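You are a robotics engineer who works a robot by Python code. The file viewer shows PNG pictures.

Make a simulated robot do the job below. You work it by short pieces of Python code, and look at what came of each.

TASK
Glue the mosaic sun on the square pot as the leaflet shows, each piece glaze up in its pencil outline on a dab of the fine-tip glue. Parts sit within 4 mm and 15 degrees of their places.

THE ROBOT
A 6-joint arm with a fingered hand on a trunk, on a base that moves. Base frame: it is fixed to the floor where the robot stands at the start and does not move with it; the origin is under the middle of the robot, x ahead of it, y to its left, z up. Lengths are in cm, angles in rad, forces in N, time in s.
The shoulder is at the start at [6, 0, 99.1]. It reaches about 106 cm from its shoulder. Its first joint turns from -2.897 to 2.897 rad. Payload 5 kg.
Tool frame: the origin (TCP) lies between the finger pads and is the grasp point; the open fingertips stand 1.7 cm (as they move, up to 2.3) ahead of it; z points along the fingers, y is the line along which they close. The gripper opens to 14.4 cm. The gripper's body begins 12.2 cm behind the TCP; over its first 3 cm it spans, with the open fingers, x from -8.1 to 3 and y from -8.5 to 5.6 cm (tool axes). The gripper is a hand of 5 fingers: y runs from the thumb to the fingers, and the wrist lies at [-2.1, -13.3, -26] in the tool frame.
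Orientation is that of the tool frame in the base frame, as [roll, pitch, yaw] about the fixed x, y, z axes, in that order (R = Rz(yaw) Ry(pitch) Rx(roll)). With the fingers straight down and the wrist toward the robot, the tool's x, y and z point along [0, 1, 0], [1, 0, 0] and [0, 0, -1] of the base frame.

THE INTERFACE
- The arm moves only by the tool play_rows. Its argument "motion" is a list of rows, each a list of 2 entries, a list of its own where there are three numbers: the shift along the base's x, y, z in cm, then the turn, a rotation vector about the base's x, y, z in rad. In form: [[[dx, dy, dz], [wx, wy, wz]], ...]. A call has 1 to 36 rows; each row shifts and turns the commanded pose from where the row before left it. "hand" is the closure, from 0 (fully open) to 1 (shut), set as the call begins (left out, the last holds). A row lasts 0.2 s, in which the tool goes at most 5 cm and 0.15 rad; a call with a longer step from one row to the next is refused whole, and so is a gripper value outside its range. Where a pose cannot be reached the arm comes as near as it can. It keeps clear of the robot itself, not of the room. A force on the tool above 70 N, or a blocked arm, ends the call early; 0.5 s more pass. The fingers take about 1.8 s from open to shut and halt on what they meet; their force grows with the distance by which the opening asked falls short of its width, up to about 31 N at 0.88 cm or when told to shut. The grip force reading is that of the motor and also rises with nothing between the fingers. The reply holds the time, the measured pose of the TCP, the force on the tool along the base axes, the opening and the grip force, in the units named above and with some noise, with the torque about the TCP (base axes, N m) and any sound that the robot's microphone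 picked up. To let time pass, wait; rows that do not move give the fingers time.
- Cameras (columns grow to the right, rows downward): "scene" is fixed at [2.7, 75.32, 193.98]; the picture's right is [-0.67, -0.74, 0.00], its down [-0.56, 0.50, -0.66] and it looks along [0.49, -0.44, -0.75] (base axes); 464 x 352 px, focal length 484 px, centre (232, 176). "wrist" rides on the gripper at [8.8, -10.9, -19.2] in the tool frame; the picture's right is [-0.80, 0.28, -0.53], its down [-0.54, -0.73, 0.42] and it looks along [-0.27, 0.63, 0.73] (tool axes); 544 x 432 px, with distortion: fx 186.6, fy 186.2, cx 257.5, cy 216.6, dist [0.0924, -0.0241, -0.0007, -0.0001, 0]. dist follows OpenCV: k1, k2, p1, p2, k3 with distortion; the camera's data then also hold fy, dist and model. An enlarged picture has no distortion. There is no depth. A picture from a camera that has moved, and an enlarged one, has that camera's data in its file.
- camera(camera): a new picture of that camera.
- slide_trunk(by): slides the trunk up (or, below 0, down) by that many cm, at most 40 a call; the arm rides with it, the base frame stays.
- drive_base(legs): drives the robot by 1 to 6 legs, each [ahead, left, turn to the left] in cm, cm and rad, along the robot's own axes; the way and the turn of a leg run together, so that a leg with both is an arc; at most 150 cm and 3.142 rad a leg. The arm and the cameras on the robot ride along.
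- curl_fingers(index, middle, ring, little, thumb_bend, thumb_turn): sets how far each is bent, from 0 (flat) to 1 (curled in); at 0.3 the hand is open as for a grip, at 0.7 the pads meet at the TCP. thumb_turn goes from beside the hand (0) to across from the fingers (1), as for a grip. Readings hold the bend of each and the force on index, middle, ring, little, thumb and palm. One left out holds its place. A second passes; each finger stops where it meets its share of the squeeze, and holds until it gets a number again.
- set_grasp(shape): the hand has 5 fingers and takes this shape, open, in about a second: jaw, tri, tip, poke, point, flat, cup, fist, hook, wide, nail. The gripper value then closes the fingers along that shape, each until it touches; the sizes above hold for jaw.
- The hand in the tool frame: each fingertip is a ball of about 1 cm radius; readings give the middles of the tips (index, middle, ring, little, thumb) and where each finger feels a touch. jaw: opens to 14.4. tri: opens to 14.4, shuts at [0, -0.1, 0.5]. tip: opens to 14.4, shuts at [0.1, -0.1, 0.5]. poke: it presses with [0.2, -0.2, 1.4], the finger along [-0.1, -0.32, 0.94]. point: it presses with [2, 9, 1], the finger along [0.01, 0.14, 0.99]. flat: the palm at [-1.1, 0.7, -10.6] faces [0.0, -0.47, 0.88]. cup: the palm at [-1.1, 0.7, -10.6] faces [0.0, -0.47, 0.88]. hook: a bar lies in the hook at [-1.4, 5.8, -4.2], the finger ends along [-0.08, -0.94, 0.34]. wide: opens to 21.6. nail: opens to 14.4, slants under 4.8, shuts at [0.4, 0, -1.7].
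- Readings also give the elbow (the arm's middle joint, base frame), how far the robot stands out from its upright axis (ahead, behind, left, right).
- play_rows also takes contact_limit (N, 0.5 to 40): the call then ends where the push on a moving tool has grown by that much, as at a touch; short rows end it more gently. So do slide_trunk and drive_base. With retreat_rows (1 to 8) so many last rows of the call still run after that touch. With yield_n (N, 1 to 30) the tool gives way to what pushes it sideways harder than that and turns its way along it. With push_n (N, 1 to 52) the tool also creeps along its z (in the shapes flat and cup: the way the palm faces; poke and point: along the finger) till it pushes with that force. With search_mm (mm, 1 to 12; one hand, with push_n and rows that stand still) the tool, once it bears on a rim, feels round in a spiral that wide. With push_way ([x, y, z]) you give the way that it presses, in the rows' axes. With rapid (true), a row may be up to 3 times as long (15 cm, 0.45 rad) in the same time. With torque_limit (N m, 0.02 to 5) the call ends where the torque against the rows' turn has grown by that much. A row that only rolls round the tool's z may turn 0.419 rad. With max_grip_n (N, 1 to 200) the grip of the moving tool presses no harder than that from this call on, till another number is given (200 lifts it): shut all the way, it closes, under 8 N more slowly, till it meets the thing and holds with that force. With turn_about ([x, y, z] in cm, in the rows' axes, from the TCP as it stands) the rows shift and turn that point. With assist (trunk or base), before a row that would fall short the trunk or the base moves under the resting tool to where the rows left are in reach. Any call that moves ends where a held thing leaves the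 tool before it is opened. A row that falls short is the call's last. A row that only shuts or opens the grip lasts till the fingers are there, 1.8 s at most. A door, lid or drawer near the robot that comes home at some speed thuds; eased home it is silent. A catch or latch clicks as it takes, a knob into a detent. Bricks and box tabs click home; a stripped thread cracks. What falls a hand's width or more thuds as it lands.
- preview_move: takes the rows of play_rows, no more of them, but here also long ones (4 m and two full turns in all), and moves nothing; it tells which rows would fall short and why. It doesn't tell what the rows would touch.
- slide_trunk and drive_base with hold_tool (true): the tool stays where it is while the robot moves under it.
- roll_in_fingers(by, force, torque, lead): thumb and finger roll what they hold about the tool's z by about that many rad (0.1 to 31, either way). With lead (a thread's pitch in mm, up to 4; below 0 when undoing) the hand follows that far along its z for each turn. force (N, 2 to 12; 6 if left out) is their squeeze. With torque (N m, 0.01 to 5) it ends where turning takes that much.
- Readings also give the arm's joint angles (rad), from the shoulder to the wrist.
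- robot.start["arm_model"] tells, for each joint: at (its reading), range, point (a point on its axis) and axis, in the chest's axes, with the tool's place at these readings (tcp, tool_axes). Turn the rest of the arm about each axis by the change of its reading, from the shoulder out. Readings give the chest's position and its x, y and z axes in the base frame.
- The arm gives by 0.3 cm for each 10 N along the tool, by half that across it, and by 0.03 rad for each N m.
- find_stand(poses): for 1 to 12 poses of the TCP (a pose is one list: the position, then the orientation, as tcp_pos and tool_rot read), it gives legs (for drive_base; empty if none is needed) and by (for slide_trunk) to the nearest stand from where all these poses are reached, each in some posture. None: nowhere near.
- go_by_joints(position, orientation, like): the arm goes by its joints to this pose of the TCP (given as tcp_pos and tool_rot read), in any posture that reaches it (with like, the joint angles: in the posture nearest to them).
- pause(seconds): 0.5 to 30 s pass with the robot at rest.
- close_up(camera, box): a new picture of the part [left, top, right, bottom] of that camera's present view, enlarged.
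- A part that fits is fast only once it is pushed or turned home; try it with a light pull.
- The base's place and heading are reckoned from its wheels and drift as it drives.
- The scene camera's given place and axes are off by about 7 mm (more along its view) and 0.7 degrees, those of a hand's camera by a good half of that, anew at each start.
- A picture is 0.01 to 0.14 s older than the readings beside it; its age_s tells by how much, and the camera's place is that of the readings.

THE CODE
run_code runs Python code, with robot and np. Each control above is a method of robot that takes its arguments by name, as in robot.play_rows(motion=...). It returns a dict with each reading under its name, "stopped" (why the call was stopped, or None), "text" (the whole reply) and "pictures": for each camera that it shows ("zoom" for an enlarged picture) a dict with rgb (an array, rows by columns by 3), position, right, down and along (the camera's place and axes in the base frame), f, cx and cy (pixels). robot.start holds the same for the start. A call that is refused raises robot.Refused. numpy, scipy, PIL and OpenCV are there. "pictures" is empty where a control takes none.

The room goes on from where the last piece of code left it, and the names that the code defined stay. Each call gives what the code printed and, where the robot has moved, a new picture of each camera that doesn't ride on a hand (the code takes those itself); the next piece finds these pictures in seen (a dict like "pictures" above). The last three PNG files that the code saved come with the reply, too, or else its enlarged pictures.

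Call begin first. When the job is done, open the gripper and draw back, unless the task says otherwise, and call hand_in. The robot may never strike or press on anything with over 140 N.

Request:
begin()

```text
The code runs in /workdir/runs/start0.
clock: 0.0
tcp_pos: [40.26, 29.29, 118.25]
tool_rot: [-3.141, 0.0, 1.57]
force: [0.2, 0.3, -0.6]
ft_torque: [0.03, -0.02, 0.04]
width: 14.38
finger_force: 0.2
shape: jaw
bend: [0.3, 0.3, 0.3, 0.3, 0.3, 0.97]
finger forces: [0.1, 0.1, 0.0, 0.1, 0.0, 0.0]
fingertips: [[0.91, 8.17, 0.47], [-1.6, 8.25, 0.56], [-3.96, 8.41, -0.07], [-6.1, 8.0, -2.69], [0.0, -8.25, 0.29]]
joint angles: [-0.913, -0.276, 0.0, 1.691, -0.981, 1.585, 0.466]
elbow: [2.52, -4.4, 134.23]
trunk travel left (down, up): [-40.0, 19.0]
robot x, y, heading: [0.07, -0.14, -0.002]
stands out: [51.0, 31.9, 39.7, 31.9]
chest position: [0.07, -0.02, 99.06]
chest axes: [[1.0, 0.0, -0.0001], [0.0, 1.0, -0.0009], [0.0001, 0.0009, 1.0]]
at 0 s; pictures: scene
```

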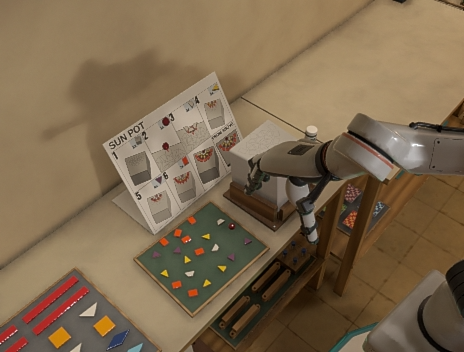

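```python
from PIL import Image
import cv2
print(robot.start.keys())
print(robot.start['arm_model'])
def save(p,name):
    Image.fromarray(p['rgb']).save(name)
r=robot.close_up(camera='scene',box=[95,65,255,235]); save(r['pictures']['zoom'],'a.png'); print(r['pictures']['zoom']['rgb'].shape, {k:v for k,v in r['pictures']['zoom'].items() if k!='rgb'})
r=robot.close_up(camera='scene',box=[125,190,285,320]); save(r['pictures']['zoom'],'b.png')
r=robot.camera(camera='wrist'); save(r['pictures']['wrist'],'c.png'); print({k:v for k,v in r['pictures']['wrist'].items() if k!='rgb'})
```

```text
dict_keys(['stopped', 'text', 'clock', 'tcp_pos', 'tool_rot', 'force', 'ft_torque', 'width', 'finger_force', 'shape', 'bend', 'finger forces', 'fingertips', 'joint angles', 'elbow', 'trunk travel left (down, up)', 'robot x, y, heading', 'stands out', 'chest position', 'chest axes', 'pictures', 'arm_model'])
{'at': [-0.91228, -0.27576, 0.0, 1.69105, -0.98105, 1.58406, 0.46635], 'range': [[-2.86234, 2.86234], [-1.46608, 2.05949], [0.0, 0.0], [0.03491, 2.56563], [-2.86234, 2.86234], [-2.86234, 2.86234], [-3.00197, 3.00197]], 'point': [[5.99, -0.08, -17.14], [5.99, -0.09, 0.03], [4.22, -2.39, 10.23], [2.39, -4.76, 35.12], [9.96, 5.01, 41.03], [26.82, 26.8, 45.38], [31.03, 26.81, 39.79]], 'axis': [[0.0001, 0.0009, -1.0], [-0.7909, 0.6119, 0.0005], [0.0, 0.0, 0.0], [-0.7909, 0.6119, 0.0005], [0.6045, 0.7812, 0.1557], [-0.0102, 0.7743, -0.6328], [0.6016, 0.0011, -0.7988]], 'slides': [False, False, False, False, False, False, False], 'tcp': [40.15, 28.97, 19.36], 'tool_axes': [[-0.0002, 1.0, 0.0013], [1.0, 0.0002, -0.0002], [-0.0002, 0.0013, -1.0]]}
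(352, 464, 3) {'position': array([  2.7 ,  75.32, 193.98]), 'right': array([-0.6692, -0.7431,  0.    ]), 'down': array([-0.56  ,  0.5043, -0.6573]), 'along': array([ 0.4885, -0.4399, -0.7536]), 'f': 1001.2, 'cx': 350.0, 'cy': 229.8, 'age_s': 0.05}
{'position': array([ 29.18,  37.83, 137.43]), 'right': array([ 0.2837, -0.7966,  0.5337]), 'down': array([-0.7256, -0.5422, -0.4237]), 'along': array([ 0.627 , -0.267 , -0.7319]), 'f': 186.6, 'cx': 257.5, 'cy': 216.6, 'fy': 186.2, 'dist': array([ 0.0924, -0.0241, -0.0007, -0.0001,  0.    ]), 'model': 'radial', 'age_s': 0.037}
at 0 s; pictures: a.png, b.png, c.png
```

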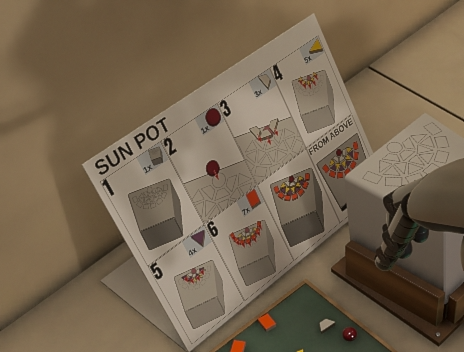

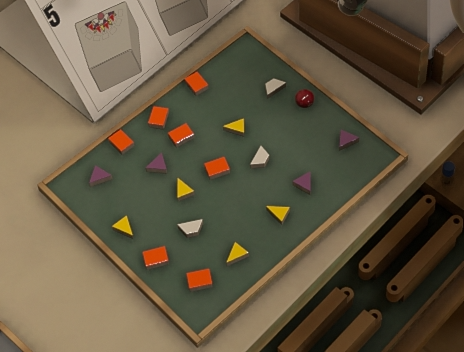

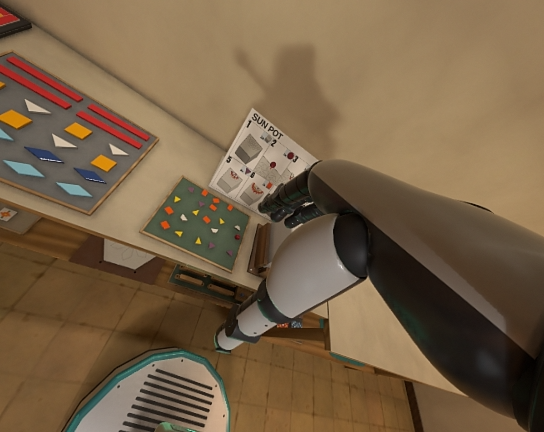

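```python
def zoom(cam,box,name=None,scale=2):
    r=robot.close_up(camera=cam,box=box); p=r['pictures']['zoom']
    if name:
        im=Image.fromarray(p['rgb']); im=im.resize((im.width*scale,im.height*scale),Image.BICUBIC); im.save(name)
    return p
p=zoom('scene',[100,110,190,200],'a.png')
p=zoom('scene',[165,70,255,170],'b.png')
p=zoom('scene',[215,105,345,245],'c.png')
```

```text
at 0 s; pictures: a.png, b.png, c.png
```

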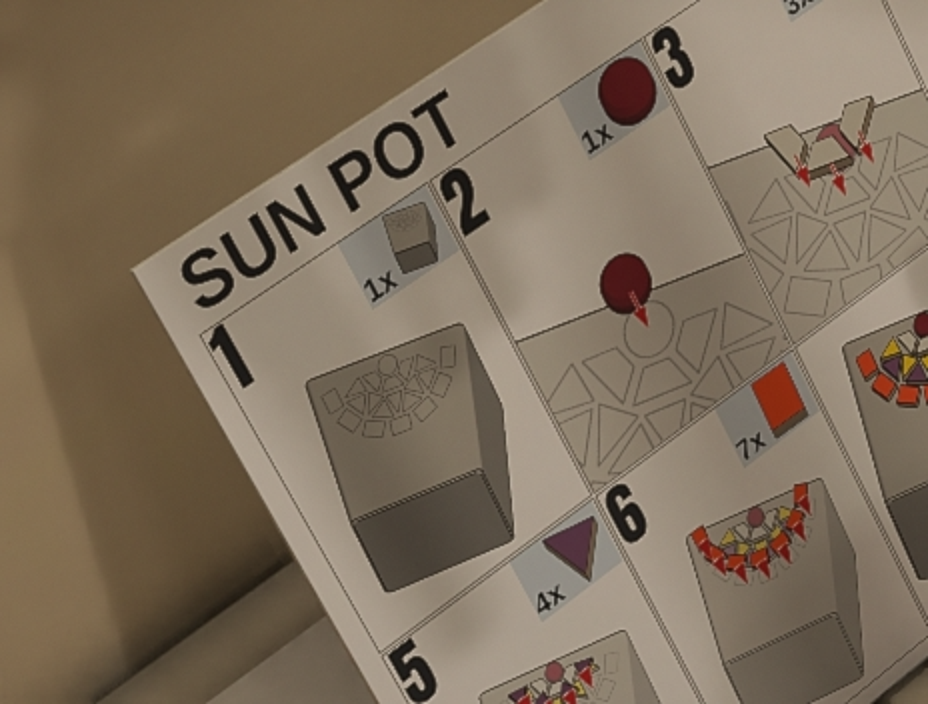

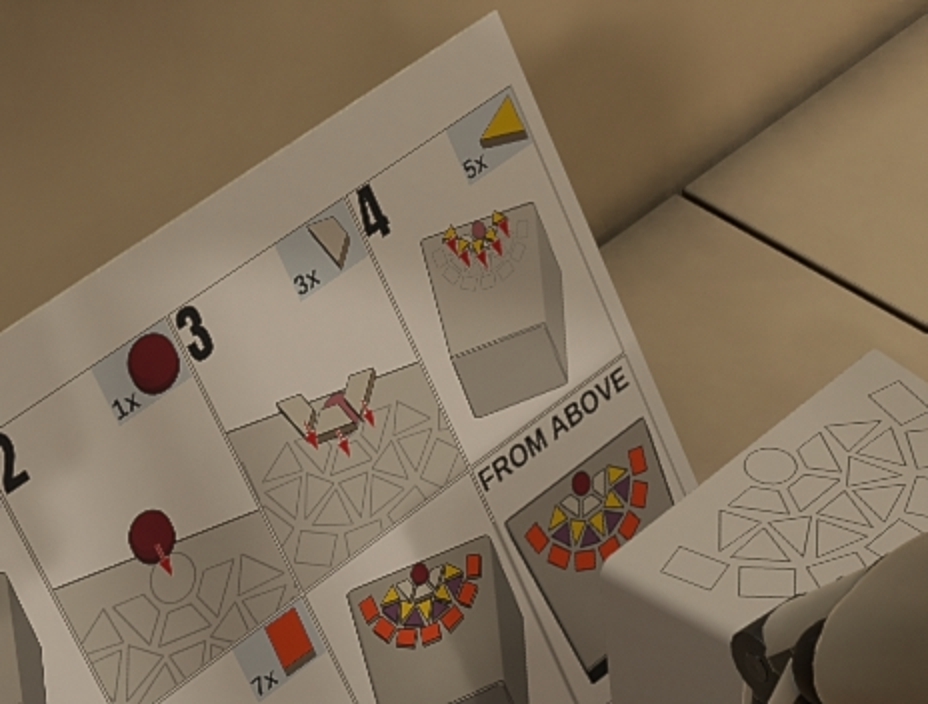

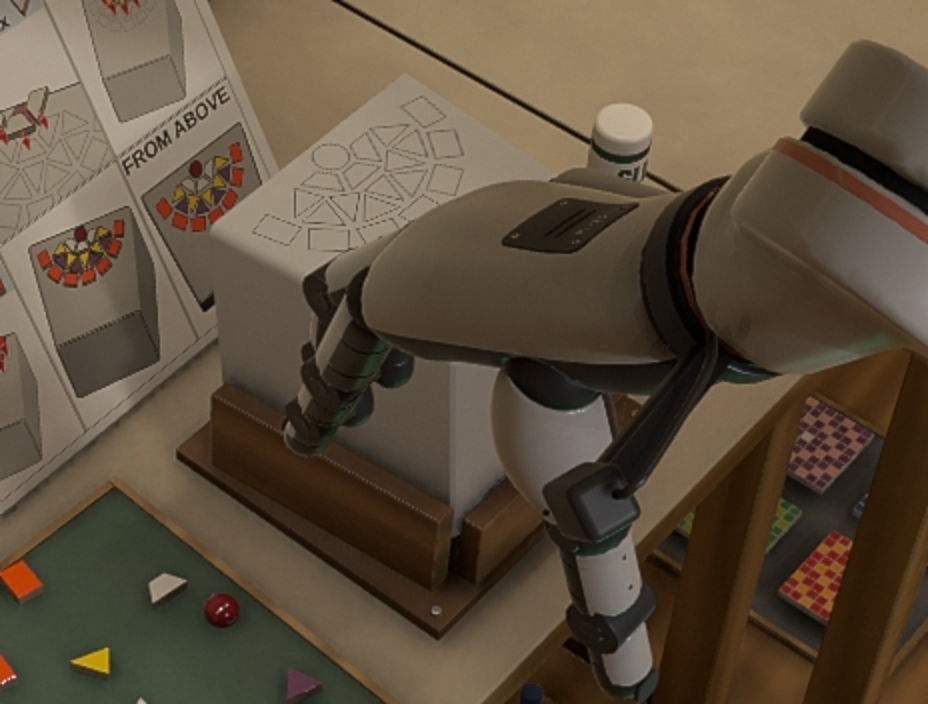

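```python
from scipy.spatial.transform import Rotation as Rot
def ray(p,u,v):
    if 'dist' in p and p.get('dist') is not None:
        K=np.array([[p['f'],0,p['cx']],[0,p.get('fy',p['f']),p['cy']],[0,0,1]])
        xy=cv2.undistortPointsIter(np.array([[[u,v]]],float),K,np.array(p['dist'],float),None,None,(cv2.TERM_CRITERIA_COUNT|cv2.TERM_CRITERIA_EPS,50,1e-9))[0,0]
    else: xy=[(u-p['cx'])/p['f'],(v-p['cy'])/p['f']]
    d=np.array(p['right'])*xy[0]+np.array(p['down'])*xy[1]+np.array(p['along'])
    return np.array(p['position'],float),d/np.linalg.norm(d)
def onz(p,u,v,z):
    o,d=ray(p,u,v); return o+d*(z-o[2])/d[2]
def proj(p,X):
    X=np.atleast_2d(X)-np.array(p['position'])
    c=np.stack([X@p['right'],X@p['down'],X@p['along']],1)
    if 'dist' in p and p.get('dist') is not None:
        K=np.array([[p['f'],0,p['cx']],[0,p.get('fy',p['f']),p['cy']],[0,0,1]])
        return cv2.projectPoints(c,np.zeros(3),np.zeros(3),K,np.array(p['dist'],float))[0][:,0]
    return np.stack([c[:,0]/c[:,2]*p['f']+p['cx'],c[:,1]/c[:,2]*p['f']+p['cy']],1)
def tri(rays):
    A=np.zeros((3,3));b=np.zeros(3)
    for o,d in rays:
        M=np.eye(3)-np.outer(d,d);A+=M;b+=M@o
    X=np.linalg.solve(A,b)
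    return X,[float(np.linalg.norm(np.cross(X-o,d))) for o,d in rays]
S=robot.camera(camera='scene')['pictures']['scene']
W=robot.camera(camera='wrist')['pictures']['wrist']
for s,w in [((134,258),(139,231)),((191,317),(231,272)),((210,202),(183,176)),((232,226),(238,238)),((103,144),(252,107))]:
    print(tri([ray(S,*s),ray(W,*w)]))
```

```text
(array([51.67259901, 49.26506109, 98.79790895]), [9.08940484970059, 9.08940484970059])
(array([-70.91128212, 120.71391349, 381.76896272]), [2.1075858367795264, 2.1075858367795477])
(array([ 45.82129313,  40.9253839 , 120.04265707]), [2.342370778710254, 2.342370778710255])
(array([62.0660205 , 22.10923183, 82.42221975]), [0.868742013152323, 0.86874201315232])
(array([ 87.81648642,  41.85014951, 108.50255742]), [0.38233466936015953, 0.3823346693601306])
at 0 s; pictures: none, as the robot has not moved
```

```python
for s,w in [((134,258),(183,176)),((191,317),(139,231)),((210,202),(249,217)),((269,249),(231,272)),((232,226),(238,238)),((103,144),(252,107))]:
    print(tri([ray(S,*s),ray(W,*w)]))
```

```text
(array([72.14527072, 48.55495022, 81.82080368]), [0.7558463699878297, 0.7558463699878212])
(array([49.69193948, 47.44152338, 79.32778039]), [0.616995759630601, 0.6169957596305891])
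(array([70.9473348 , 22.28974525, 84.89111908]), [0.7158784944910445, 0.7158784944910356])
(array([52.41487551, 17.30636536, 76.55430075]), [1.059373294685832, 1.0593732946858385])
(array([62.0660205 , 22.10923183, 82.42221975]), [0.868742013152323, 0.86874201315232])
(array([ 87.81648642,  41.85014951, 108.50255742]), [0.38233466936015953, 0.3823346693601306])
at 0 s; pictures: none, as the robot has not moved
```

```python
def rd(r):
    print('t',r['clock'],'pos',np.round(r['tcp_pos'],2),'rot',np.round(r['tool_rot'],3),'F',r['force'],'w',r['width'],'ff',r['finger_force'],'stop',r['stopped'])
print(robot.preview_move(motion=[[[-5,-35,0],[0,0,0]]])['text'])
r=robot.play_rows(motion=[[[-0.5,-3.5,0],[0,0,0]]]*10); print(r['text'])
print(r['pictures'].keys())
W=robot.camera(camera='wrist')['pictures']['wrist']; save(W,'a.png')
p=zoom('scene',[215,105,345,245],'c.png')
```

```text
would fall short: row 1 (row 1: the arm would meet the robot's body; short by 19.4 cm and 0.0 rad; the last pose is in reach with the trunk moved by -20.0 cm; with assist the robot looks for a place from which the rows are in reach)
fingertips at the last pose, as now bent (base frame): [[43.3, -5.0, 117.9], [43.4, -7.5, 117.8], [43.5, -9.8, 118.4], [43.2, -12.0, 121.0], [26.9, -5.9, 118.1]]
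clock: 1.5
tcp_pos: [37.85, 13.32, 118.43]
tool_rot: [3.141, -0.004, 1.574]
force: [0.0, -1.0, 0.4]
ft_torque: [0.01, -0.01, -0.01]
width: 14.38
finger_force: 0.0
shape: jaw
bend: [0.3, 0.3, 0.3, 0.3, 0.3, 0.97]
finger forces: [0.0, 0.0, 0.0, 0.2, 0.1, 0.0]
fingertips: [[0.91, 8.17, 0.47], [-1.6, 8.25, 0.56], [-3.96, 8.41, -0.07], [-6.1, 8.0, -2.69], [0.0, -8.25, 0.29]]
joint angles: [-0.534, -0.611, 0.0, 1.925, -0.763, 1.504, 0.106]
elbow: [-8.87, -8.43, 130.29]
out of reach, approached as far as the arm can: row 5 (row 5: the arm would meet the robot's body; short by 1.8 cm and 0.0 rad)
joints allow a turn about the tool's z of: [1.396, 0.0]
trunk travel left (down, up): [-40.0, 19.0]
robot x, y, heading: [0.07, -0.14, -0.002]
stands out: [48.7, 31.9, 31.9, 31.9]
chest position: [0.05, -0.05, 99.06]
chest axes: [[1.0, 0.0001, 0.0001], [-0.0001, 1.0, -0.0005], [-0.0001, 0.0005, 1.0]]
dict_keys([])
at 2 s; pictures: scene, a.png, c.png
```

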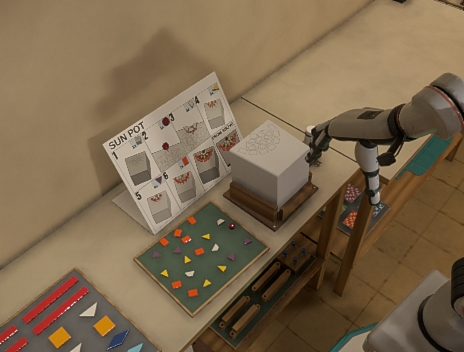

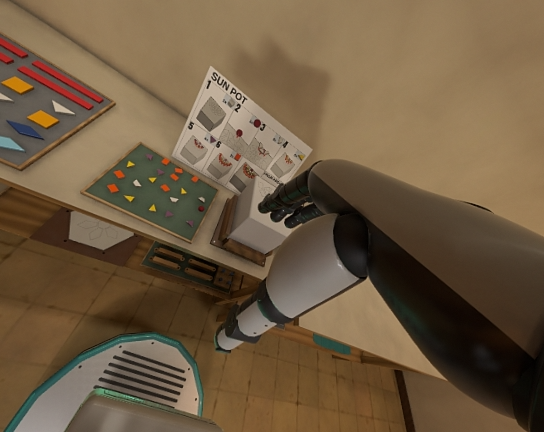

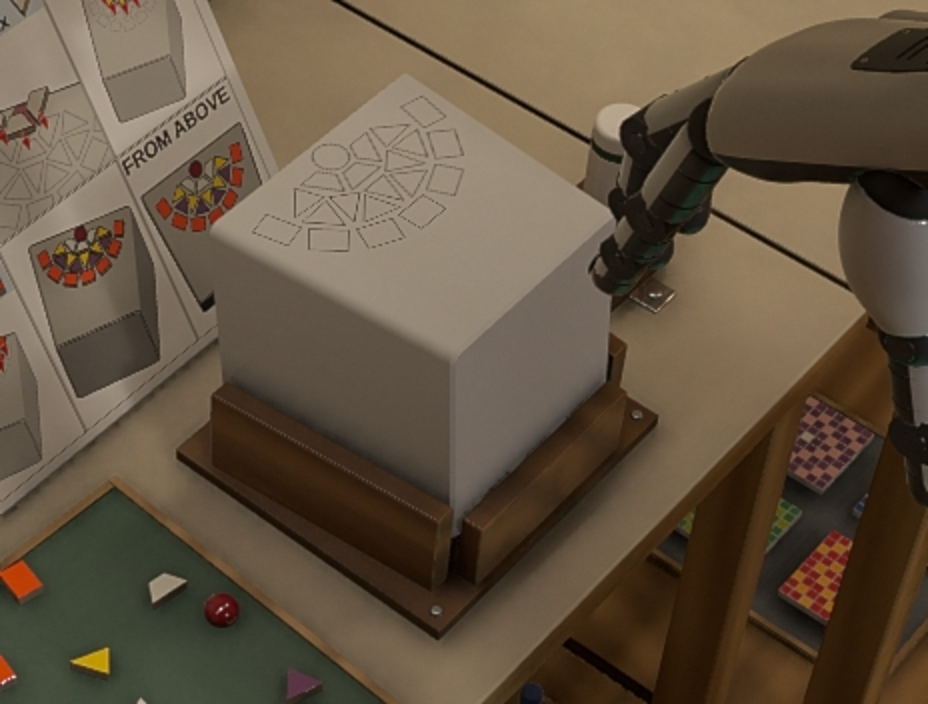

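```python
def Rof(r): return Rot.from_euler('xyz',r['tool_rot'])
cur=r
r=robot.play_rows(motion=[[[0.3,3.2,0.3],[0,0,0]]]*10); rd(r)
W=robot.camera(camera='wrist')['pictures']['wrist']; save(W,'a.png')
p=zoom('scene',[265,105,355,195],'c.png')
```

```text
t 4.6 pos [ 40.72  45.31 121.43] rot [3.141e+00 1.000e-03 1.572e+00] F [-0.3, 0.3, 0.7] w 14.38 ff 0.0 stop None
at 5 s; pictures: scene, a.png, c.png
```

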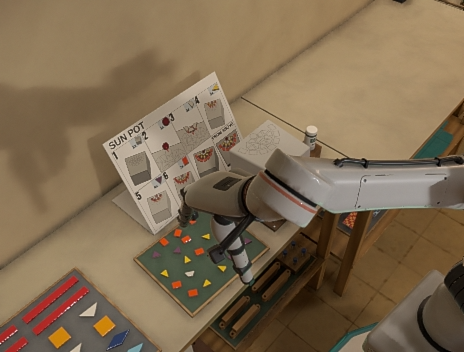

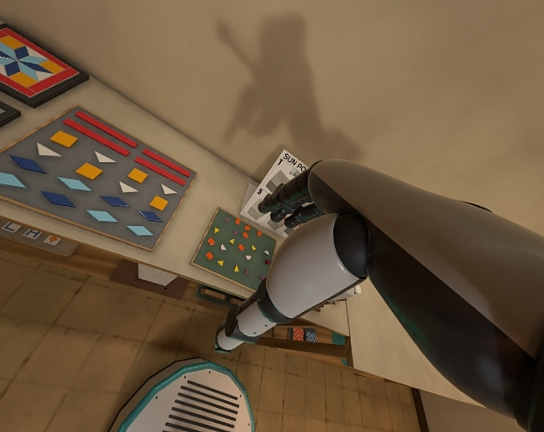

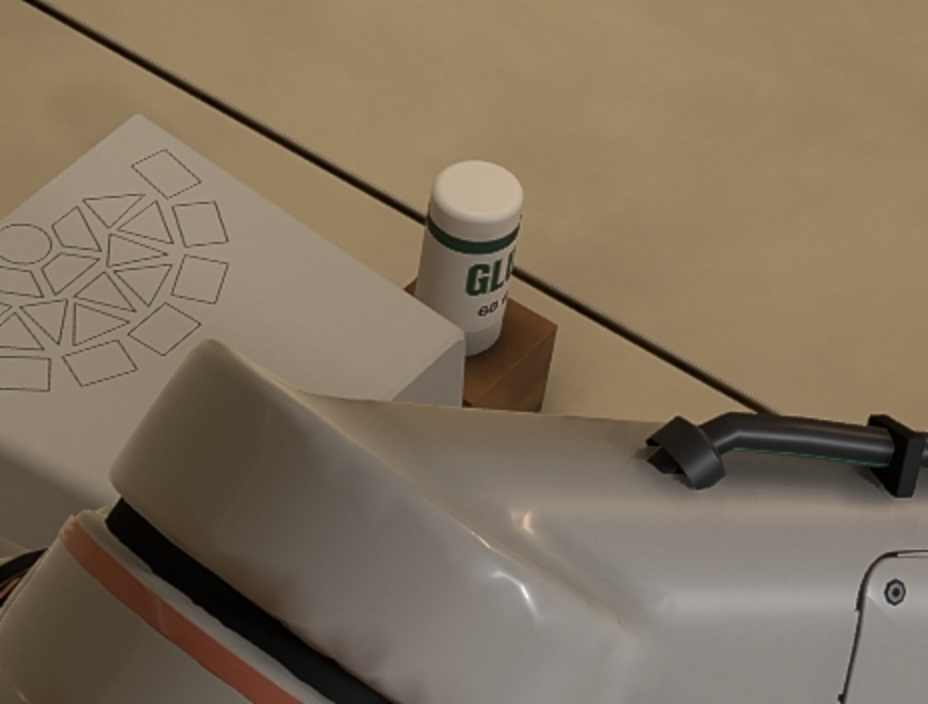

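```python
for nm,uv,z in [('tray',(134,258),80),('tray',(191,317),80),('tray',(210,202),80),('tray',(269,249),80),('cradle',(277,231),80),('cradle',(223,195),80),('cradle',(319,188),80),('pot',(230,151),95),('pot',(268,120),95),('pot',(310,147),95),('pot',(279,176),95),('glue',(312,130),96),('edge',(335,195),80)]:
    print(nm,onz(S,*uv,z).round(1))
p0=np.array(r['tcp_pos'])
for t in [[55,-20,120],[60,0,120],[55,-10,115],[60,-25,110],[60,35,82],[70,48,82],[52,20,82],[60,8,96],[60,-5,95]]:
    print(t,robot.preview_move(motion=[[list(np.array(t)-p0),[0,0,0]]])['text'][:300].split('\n')[0])
```

```text
tray [72.4 48.5 80. ]
tray [48.8 47.6 80. ]
tray [73.3 20.6 80. ]
tray [49.8 19.1 80. ]
cradle [52.6 13.2 80. ]
cradle [72.7 15.9 80. ]
cradle [55.1 -7.7 80. ]
pot [74.3 11.7 95. ]
pot [76.3 -5.6 95. ]
pot [60.1 -6.4 95. ]
pot [58.3  8.1 95. ]
glue [ 63.8 -11.3  96. ]
edge [50.1 -9.3 80. ]
[55, -20, 120] every row is in reach
[60, 0, 120] every row is in reach
[55, -10, 115] every row is in reach
[60, -25, 110] every row is in reach
[60, 35, 82] every row is in reach
[70, 48, 82] every row is in reach
[52, 20, 82] every row is in reach
[60, 8, 96] every row is in reach
[60, -5, 95] every row is in reach
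at 5 s; pictures: scene
```

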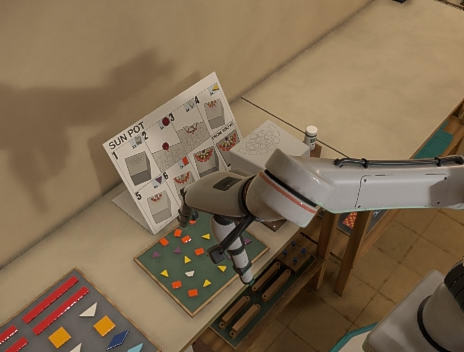

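```python
last=r
def upd(r):
    global last
    if 'tcp_pos' in r: last=r
    return r
def P(): return np.array(last['tcp_pos'],float)
def Rc(): return Rot.from_euler('xyz',last['tool_rot'])
def Rdown(yaw): return Rot.from_euler('xyz',[np.pi,0,yaw])
def play(rows,**kw):
    return upd(robot.play_rows(motion=[[list(map(float,a)),list(map(float,b))] for a,b in rows],**kw))
def move(pos=None,R=None,step=3.0,rstep=0.1,tail=0,**kw):
    d=np.zeros(3) if pos is None else np.array(pos,float)-P()
    w=np.zeros(3) if R is None else (R*Rc().inv()).as_rotvec()
    n=max(1,int(np.ceil(max(np.linalg.norm(d)/step,np.linalg.norm(w)/rstep))))
    rows=[(d/n,w/n)]*n+[(np.zeros(3),np.zeros(3))]*tail
    while rows:
        r=play(rows[:36],**kw); rows=rows[36:]
        if r['stopped'] or 'out of reach' in r['text']:
            print('!!',r['stopped'],[l for l in r['text'].split('\n') if 'reach' in l]); break
    return r
def wr(name=None,scale=1):
    p=robot.camera(camera='wrist')['pictures']['wrist']
    if name:
        im=Image.fromarray(p['rgb']); im=im.resize((im.width*scale,im.height*scale),Image.BICUBIC); im.save(name)
    return p
rd(move([56,25,120]))
rd(move([58,-26,118]))
W1=wr('a.png',2)
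p=zoom('scene',[265,105,355,195],'c.png')
```

```text
t 6.9 pos [ 56.31  24.89 119.86] rot [-3.135e+00 -1.000e-03  1.572e+00] F [0.3, 0.2, 1.2] w 14.41 ff 0.1 stop None
t 11.3 pos [ 57.8  -25.8  118.08] rot [-3.140e+00 -1.000e-03  1.571e+00] F [-0.6, -0.3, 0.0] w 14.41 ff 0.0 stop None
at 11 s; pictures: scene, a.png, c.png
```

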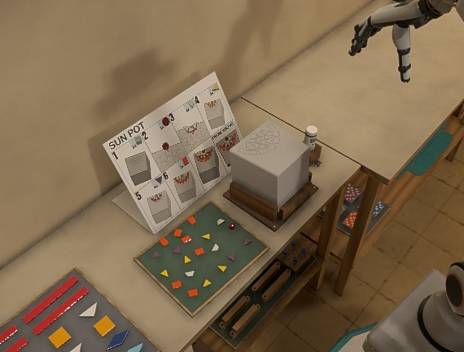

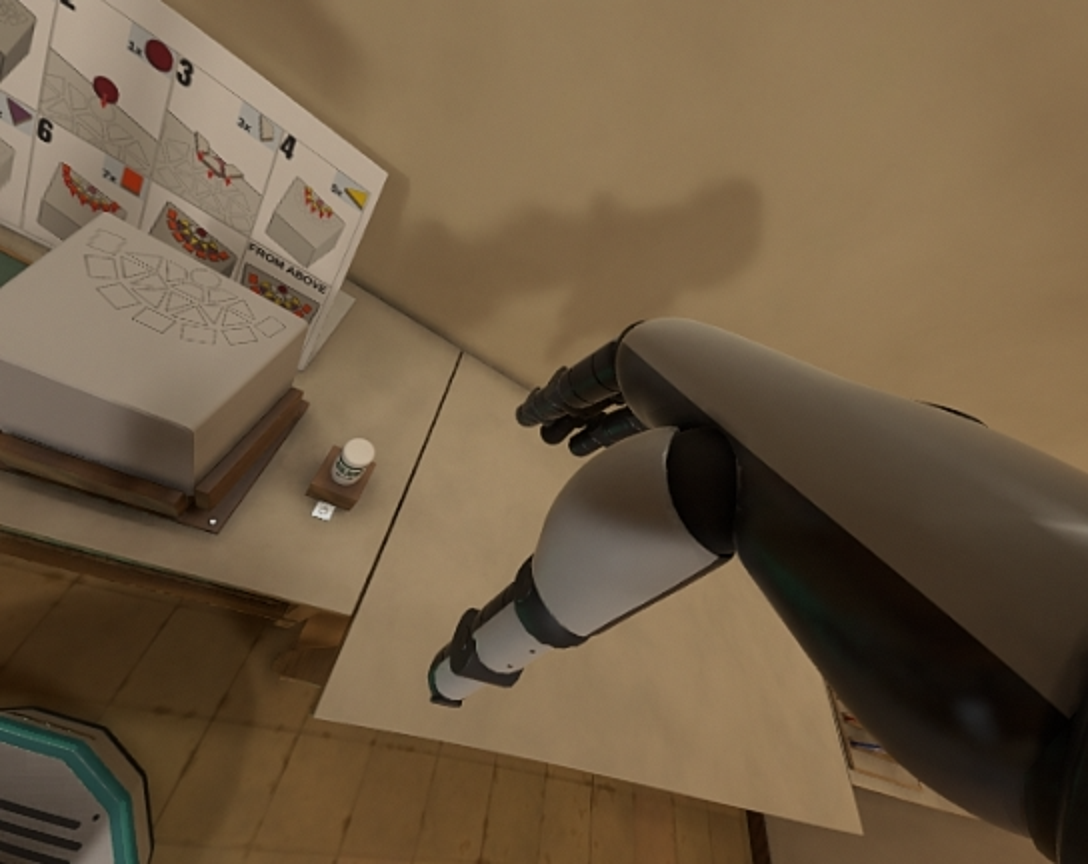

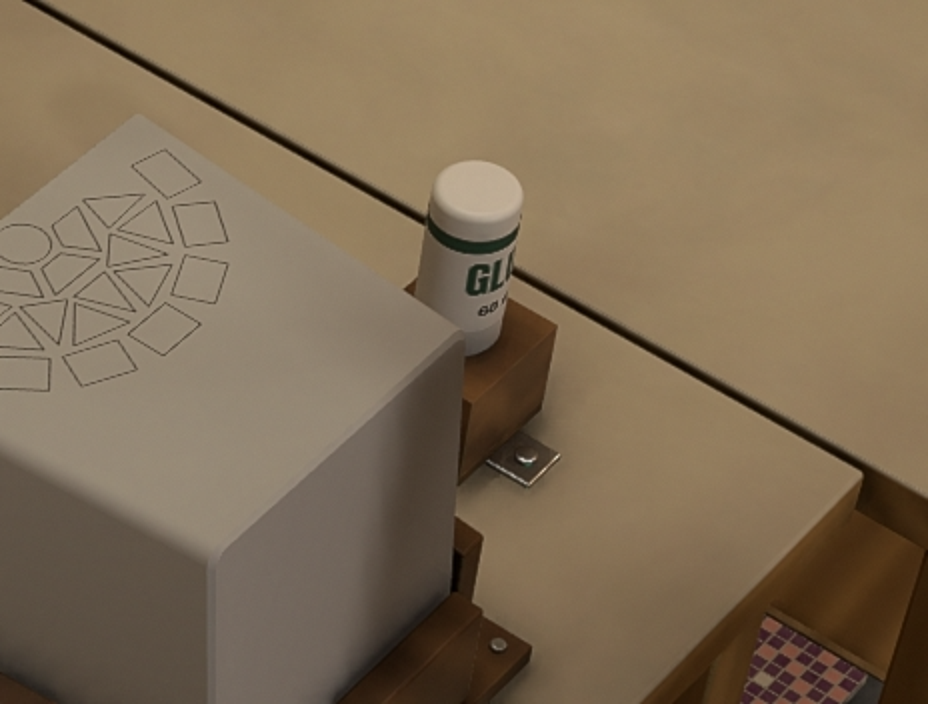

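```python
Spot=zoom('scene',[228,112,305,170],'a.png')
p=zoom('scene',[185,120,255,190],'b.png')
Wg=zoom('wrist',[130,195,220,275],'c.png')
print({k:v for k,v in Wg.items() if k!='rgb'},Wg['rgb'].shape)
```

```text
{'position': array([ 46.89, -17.17, 137.11]), 'right': array([ 0.2848, -0.7958,  0.5344]), 'down': array([-0.7268, -0.5427, -0.4209]), 'along': array([ 0.6251, -0.2686, -0.7329]), 'f': 1022.6, 'cx': 710.7, 'cy': 118.0, 'age_s': 0.048} (435, 544, 3)
at 11 s; pictures: a.png, b.png, c.png
```

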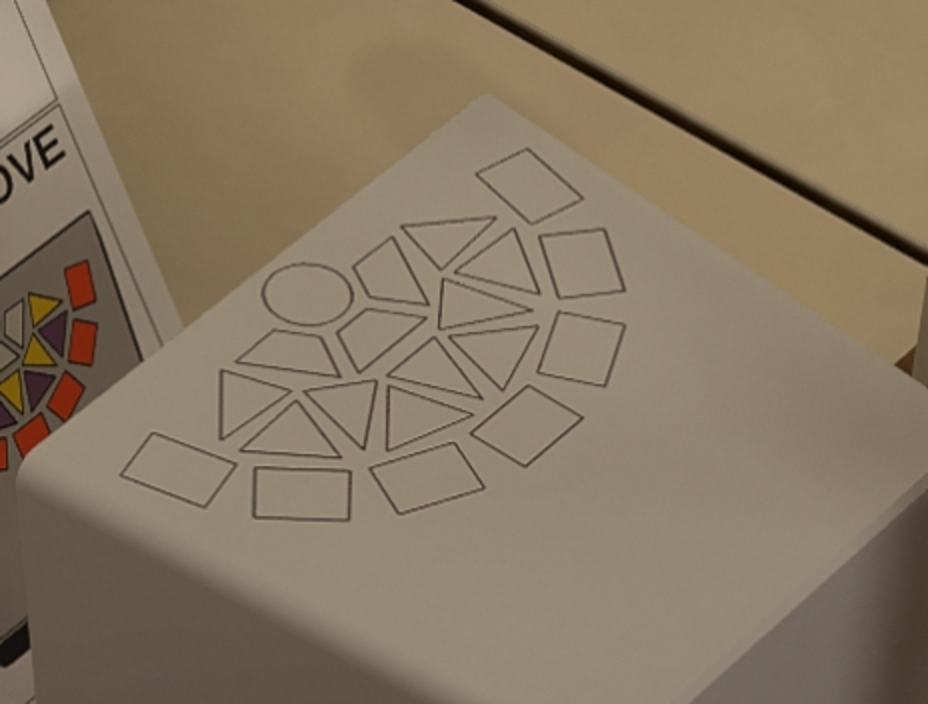

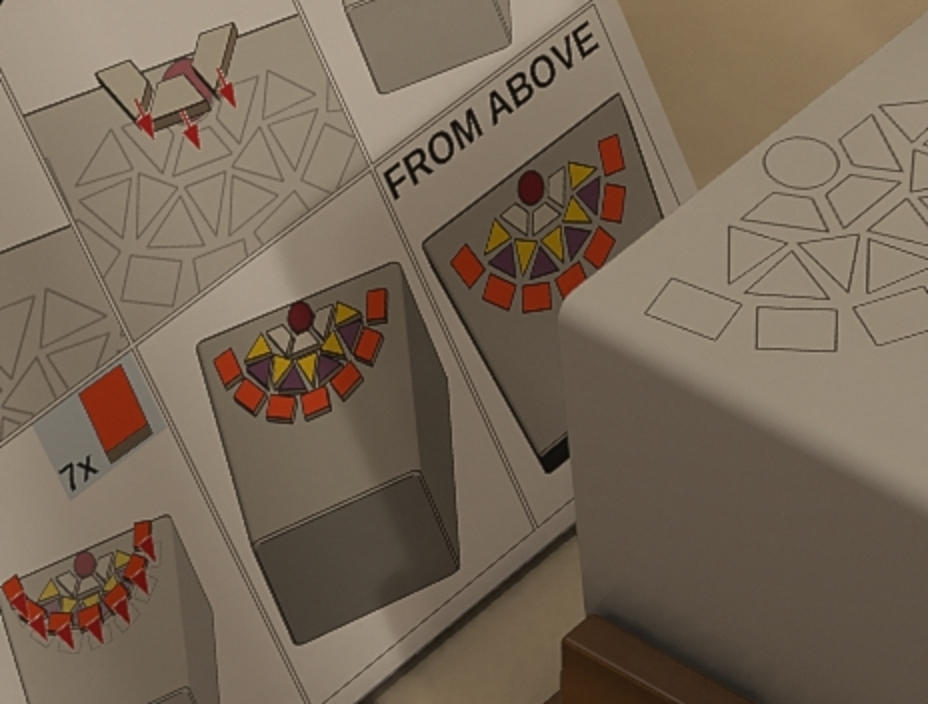

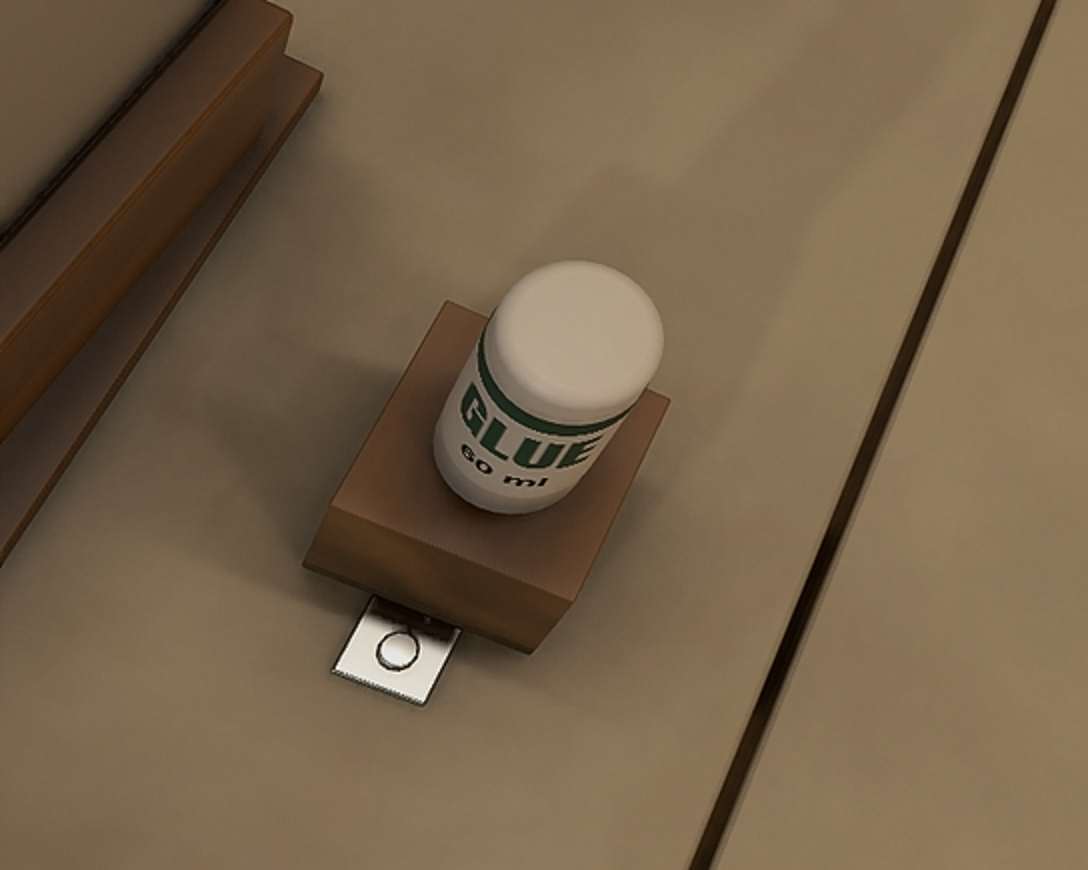

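```python
import time
L=[]
for i in range(8):
    r=robot.camera(camera='wrist'); L.append(np.r_[r['pictures']['wrist']['position'],r['pictures']['wrist']['along']])
print(r['text']); print(np.array(L))
L=[]
for i in range(5):
    r=robot.pause(seconds=0.5); L.append(np.r_[r['tcp_pos'],r['tool_rot'],r['force']])
print(np.array(L)); upd(r)
St1=zoom('scene',[140,205,217,263],'a.png')
St2=zoom('scene',[190,205,267,263],'b.png')
St3=zoom('scene',[155,250,232,308],'c.png')
```

```text
taken
[[ 46.89   -17.17   137.11     0.6251  -0.2686  -0.7329]
 [ 46.89   -17.17   137.11     0.6251  -0.2686  -0.7329]
 [ 46.89   -17.17   137.11     0.6251  -0.2686  -0.7329]
 [ 46.89   -17.17   137.11     0.6251  -0.2686  -0.7329]
 [ 46.89   -17.17   137.11     0.6251  -0.2686  -0.7329]
 [ 46.89   -17.17   137.11     0.6251  -0.2686  -0.7329]
 [ 46.89   -17.17   137.11     0.6251  -0.2686  -0.7329]
 [ 46.89   -17.17   137.11     0.6251  -0.2686  -0.7329]]
[[ 5.7810e+01 -2.5800e+01  1.1808e+02 -3.1400e+00 -1.0000e-03  1.5710e+00
   1.0000e-01  1.0000e-01 -3.0000e-01]
 [ 5.7810e+01 -2.5800e+01  1.1808e+02 -3.1400e+00 -1.0000e-03  1.5710e+00
  -4.0000e-01 -3.0000e-01  3.0000e-01]
 [ 5.7810e+01 -2.5800e+01  1.1808e+02 -3.1400e+00 -1.0000e-03  1.5710e+00
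  -3.0000e-01 -1.0000e-01  7.0000e-01]
 [ 5.7810e+01 -2.5800e+01  1.1808e+02 -3.1400e+00 -1.0000e-03  1.5710e+00
   3.0000e-01  1.0000e-01  7.0000e-01]
 [ 5.7810e+01 -2.5800e+01  1.1808e+02 -3.1400e+00 -1.0000e-03  1.5710e+00
  -5.0000e-01 -4.0000e-01 -2.0000e-01]]
at 14 s; pictures: scene, a.png, b.png, c.png
```

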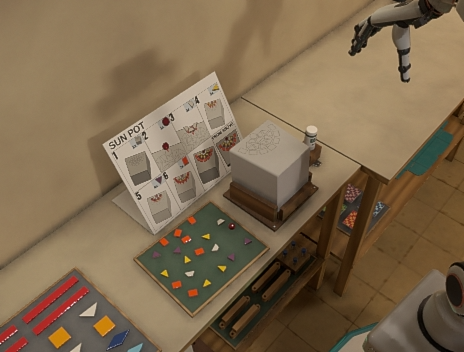

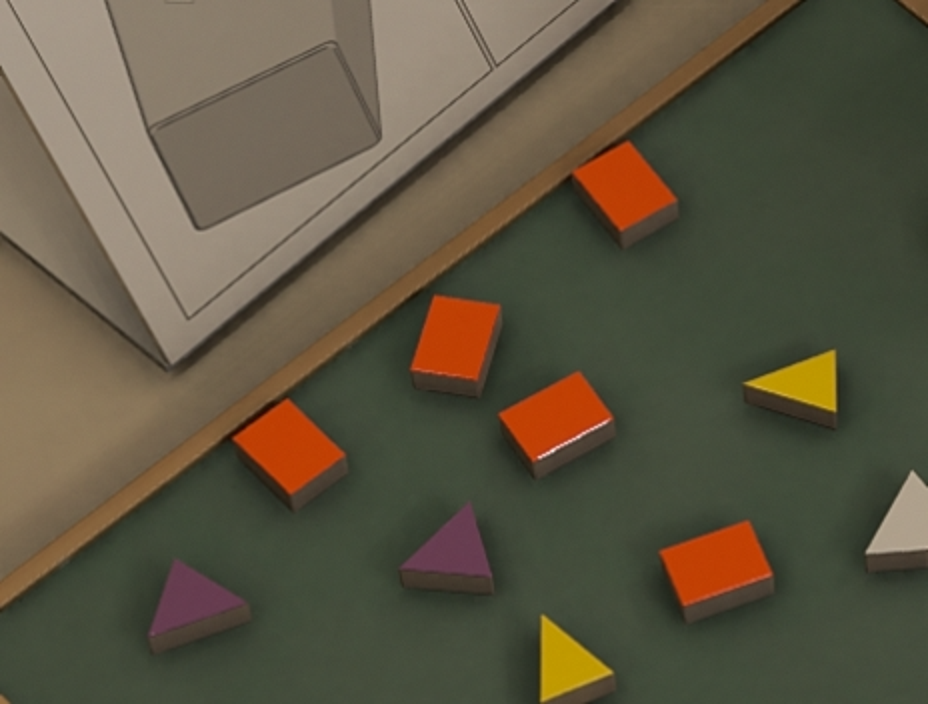

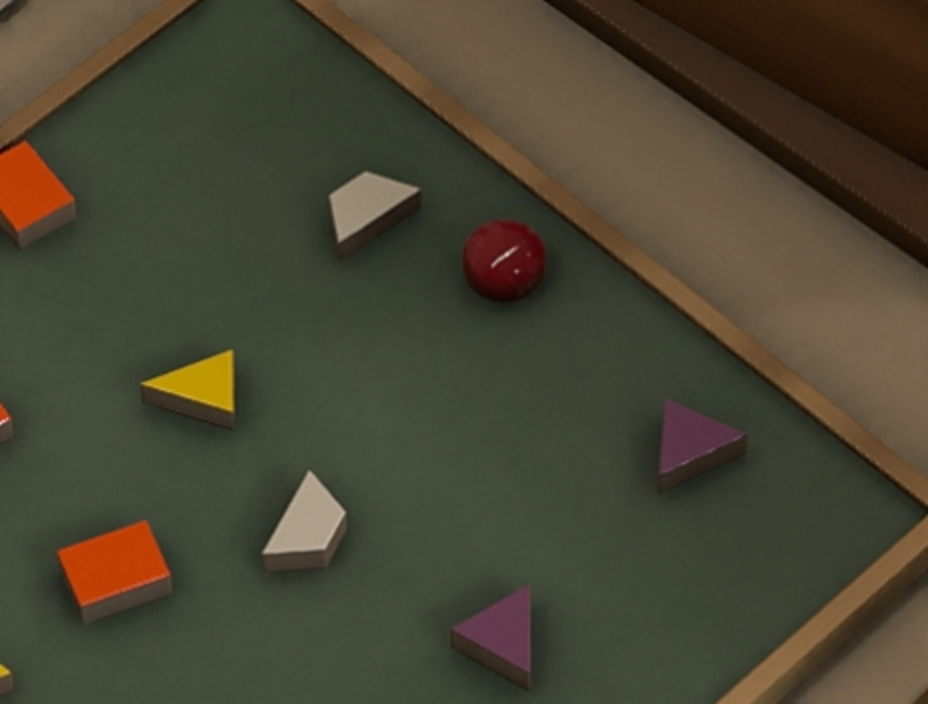

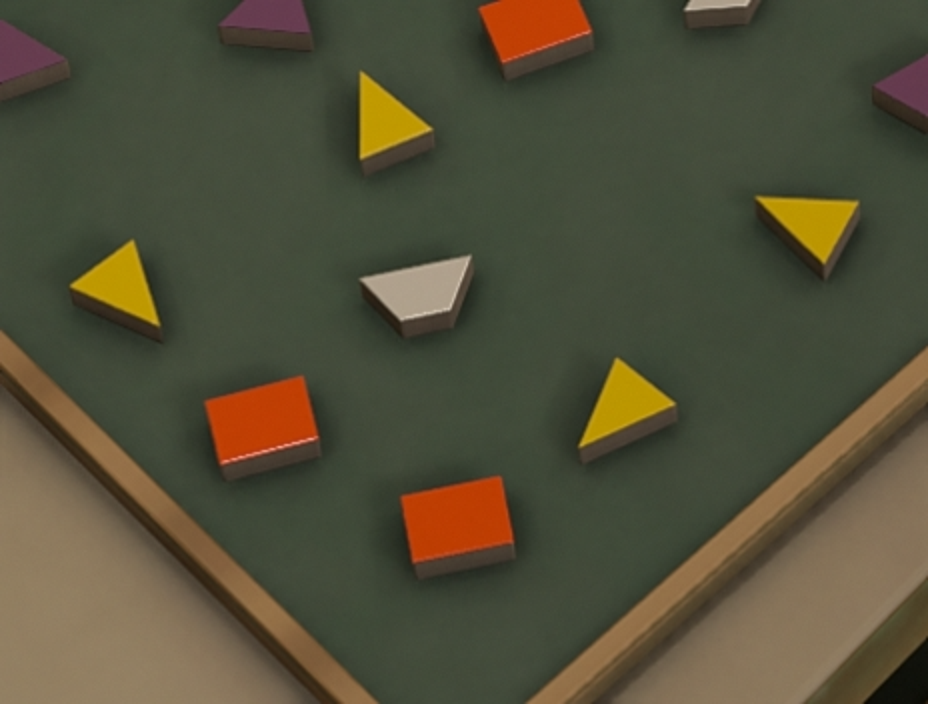

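```python
r=upd(robot.set_grasp(shape='nail')); print(r['text'])
def prev(poses):
    rows=[];p=P();R=Rc()
    for pos,Rn in poses:
        rows.append([list(map(float,np.array(pos)-p)),list(map(float,(Rn*R.inv()).as_rotvec()))]);p=np.array(pos,float);R=Rn
    return robot.preview_move(motion=rows)['text'].split('\n')[0]
for pos in [[69,3,97],[60,34,82],[70,45,82],[53,22,82]]:
    print(pos)
    for dy in [-2.4,-2,-1.6,-1.2,-.8,-.4,.4,.8,1.2,1.6,2,2.4]:
        print('  ',dy,prev([(pos,Rdown(np.pi/2)),(pos,Rdown(np.pi/2+dy))])[:200])
```

```text
clock: 14.8
tcp_pos: [57.79, -25.8, 118.11]
tool_rot: [3.141, 0.001, 1.57]
force: [0.1, -0.3, -0.6]
ft_torque: [-0.01, 0.01, -0.02]
width: 14.02
finger_force: 0.1
shape: nail
bend: [0.32, 0.9, 0.93, 0.92, 0.31, 0.97]
finger forces: [0.1, 0.1, 0.1, 0.0, 0.0, 0.0]
fingertips: [[0.05, 7.59, 0.52], [-1.27, -0.52, -5.97], [-3.61, -1.16, -7.27], [-5.25, -1.29, -8.03], [0.0, -8.25, 0.29]]
joint angles: [0.627, 0.105, 0.0, 1.307, -0.023, 1.428, -1.077]
elbow: [12.34, -4.55, 134.06]
trunk travel left (down, up): [-40.0, 19.0]
robot x, y, heading: [0.07, -0.14, -0.002]
stands out: [66.9, 31.9, 31.9, 34.7]
chest position: [0.0, -0.04, 99.11]
chest axes: [[1.0, 0.0, -0.0007], [0.0, 1.0, 0.0003], [0.0007, -0.0003, 1.0]]
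[69, 3, 97]
   -2.4 would fall short: row 2 (row 2: joint 5 at its end (1 is at the shoulder); short by 0.3 cm and 0.157 rad; the last pose is in reach with the trunk moved by 5.0 cm; with assist the robot looks for a pl
   -2 every row is in reach
   -1.6 every row is in reach
   -1.2 every row is in reach
   -0.8 every row is in reach
   -0.4 every row is in reach
   0.4 every row is in reach
   0.8 every row is in reach
   1.2 every row is in reach
   1.6 every row is in reach
   2 every row is in reach
   2.4 would fall short: row 2 (row 2: joint 6 at its end (1 is at the shoulder); short by 0.1 cm and 0.367 rad; the last pose is in reach with the trunk moved by 10.0 cm; with assist the robot looks for a p
[60, 34, 82]
   -2.4 would fall short: row 2 (row 2: joint 5 at its end (1 is at the shoulder); short by 0.2 cm and 0.209 rad; the last pose is in reach with the trunk moved by 10.0 cm; with assist the robot looks for a p
   -2 every row is in reach
   -1.6 every row is in reach
   -1.2 every row is in reach
   -0.8 every row is in reach
   -0.4 every row is in reach
   0.4 every row is in reach
   0.8 every row is in reach
   1.2 every row is in reach
   1.6 every row is in reach
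   2 every row is in reach
   2.4 every row is in reach
[70, 45, 82]
   -2.4 would fall short: row 2 (row 2: the arm is stretched; short by 0.2 cm and 1.501 rad; no clear posture reaches the last pose from here; it does with the base 30.0 cm ahead and 0.0 to the left; with ass
   -2 would fall short: row 2 (row 2: the arm is stretched; short by 0.3 cm and 1.082 rad; no clear posture reaches the last pose from here; it does with the base 14.1 cm ahead and 14.1 to the left; with as
   -1.6 would fall short: row 2 (row 2: the arm is stretched; short by 0.1 cm and 0.698 rad; no clear posture reaches the last pose from here; it does with the base 14.1 cm ahead and 14.1 to the left; with as
   -1.2 would fall short: row 2 (row 2: the arm is stretched; short by 0.2 cm and 0.314 rad; no clear posture reaches the last pose from here; it does with the base 7.1 cm ahead and 7.1 to the left; it does w
   -0.8 every row is in reach
   -0.4 every row is in reach
   0.4 every row is in reach
   0.8 every row is in reach
   1.2 every row is in reach
   1.6 every row is in reach
   2 would fall short: row 2 (row 2: the arm is stretched; short by 0.1 cm and 0.209 rad; no clear posture reaches the last pose from here; it does with the base 10.0 cm ahead and 0.0 to the left; it does 
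   2.4 would fall short: row 2 (row 2: the arm is stretched; short by 0.2 cm and 0.611 rad; no clear posture reaches the last pose from here; it does with the base 20.0 cm ahead and 0.0 to the left; with ass
[53, 22, 82]
   -2.4 every row is in reach
   -2 every row is in reach
   -1.6 every row is in reach
   -1.2 every row is in reach
   -0.8 every row is in reach
   -0.4 every row is in reach
   0.4 every row is in reach
   0.8 every row is in reach
   1.2 every row is in reach
   1.6 every row is in reach
   2 every row is in reach
   2.4 every row is in reach
at 15 s; pictures: scene
```

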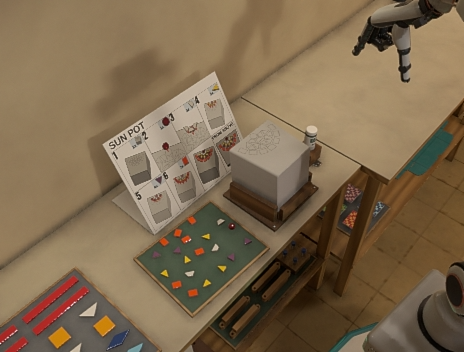

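```python
Z=(np.zeros(3),np.zeros(3))
def hand(h,n=1,**kw): return play([Z]*n,hand=float(h),**kw)
tab=[]
for h in [0.5,0.6,0.66,0.7,0.75,0.8,0.85,0.9,0.95,1.0]:
    r=hand(h,2); tab.append((h,r['width'],r['fingertips'][0],r['fingertips'][4])); print(h,r['width'],r['finger_force'],r['fingertips'][0],r['fingertips'][4],r['bend'],r['clock'])
    if h==0.8:
        W=wr('a.png',2)
        p=zoom('wrist',[200,200,310,290],'b.png')
        p=zoom('scene',[345,15,422,73],'c.png')
```

```text
0.5 7.18 0.0 [0.01, 4.52, 0.63] [-0.03, -4.63, 0.53] [0.5, 0.93, 0.95, 0.96, 0.51, 1.0] 16.8
0.6 5.75 0.1 [-0.06, 3.94, -0.77] [-0.01, -4.02, -0.9] [0.59, 0.93, 0.95, 0.96, 0.48, 1.0] 18.1
0.66 4.46 0.0 [0.19, 3.38, -1.53] [0.1, -3.48, -1.74] [0.66, 0.93, 0.95, 0.96, 0.48, 1.0] 19.4
0.7 4.23 0.1 [0.29, 3.3, -1.62] [0.34, -3.37, -1.87] [0.68, 0.93, 0.95, 0.96, 0.48, 1.0] 20.2
0.75 3.37 0.1 [0.27, 2.95, -1.58] [0.22, -2.91, -1.85] [0.71, 0.93, 0.95, 0.96, 0.48, 1.0] 21.4
0.8 2.85 0.1 [0.34, 2.52, -1.62] [0.32, -2.68, -1.76] [0.71, 0.93, 0.95, 0.96, 0.48, 1.0] 22.9
0.85 2.12 0.0 [0.41, 2.05, -1.65] [0.37, -2.22, -1.83] [0.72, 0.93, 0.95, 0.96, 0.49, 1.0] 24.0
0.9 1.43 0.1 [0.44, 1.79, -1.61] [0.33, -1.8, -1.8] [0.73, 0.93, 0.95, 0.96, 0.51, 1.0] 25.3
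0.95 0.64 0.1 [0.53, 1.41, -1.61] [0.3, -1.37, -1.79] [0.74, 0.93, 0.95, 0.96, 0.54, 1.0] 26.6
1.0 0.01 31.3 [0.63, 0.53, -1.53] [0.29, -0.76, -1.9] [0.76, 0.96, 0.98, 0.99, 0.58, 1.0] 27.7
at 28 s; pictures: scene, a.png, b.png, c.png
```

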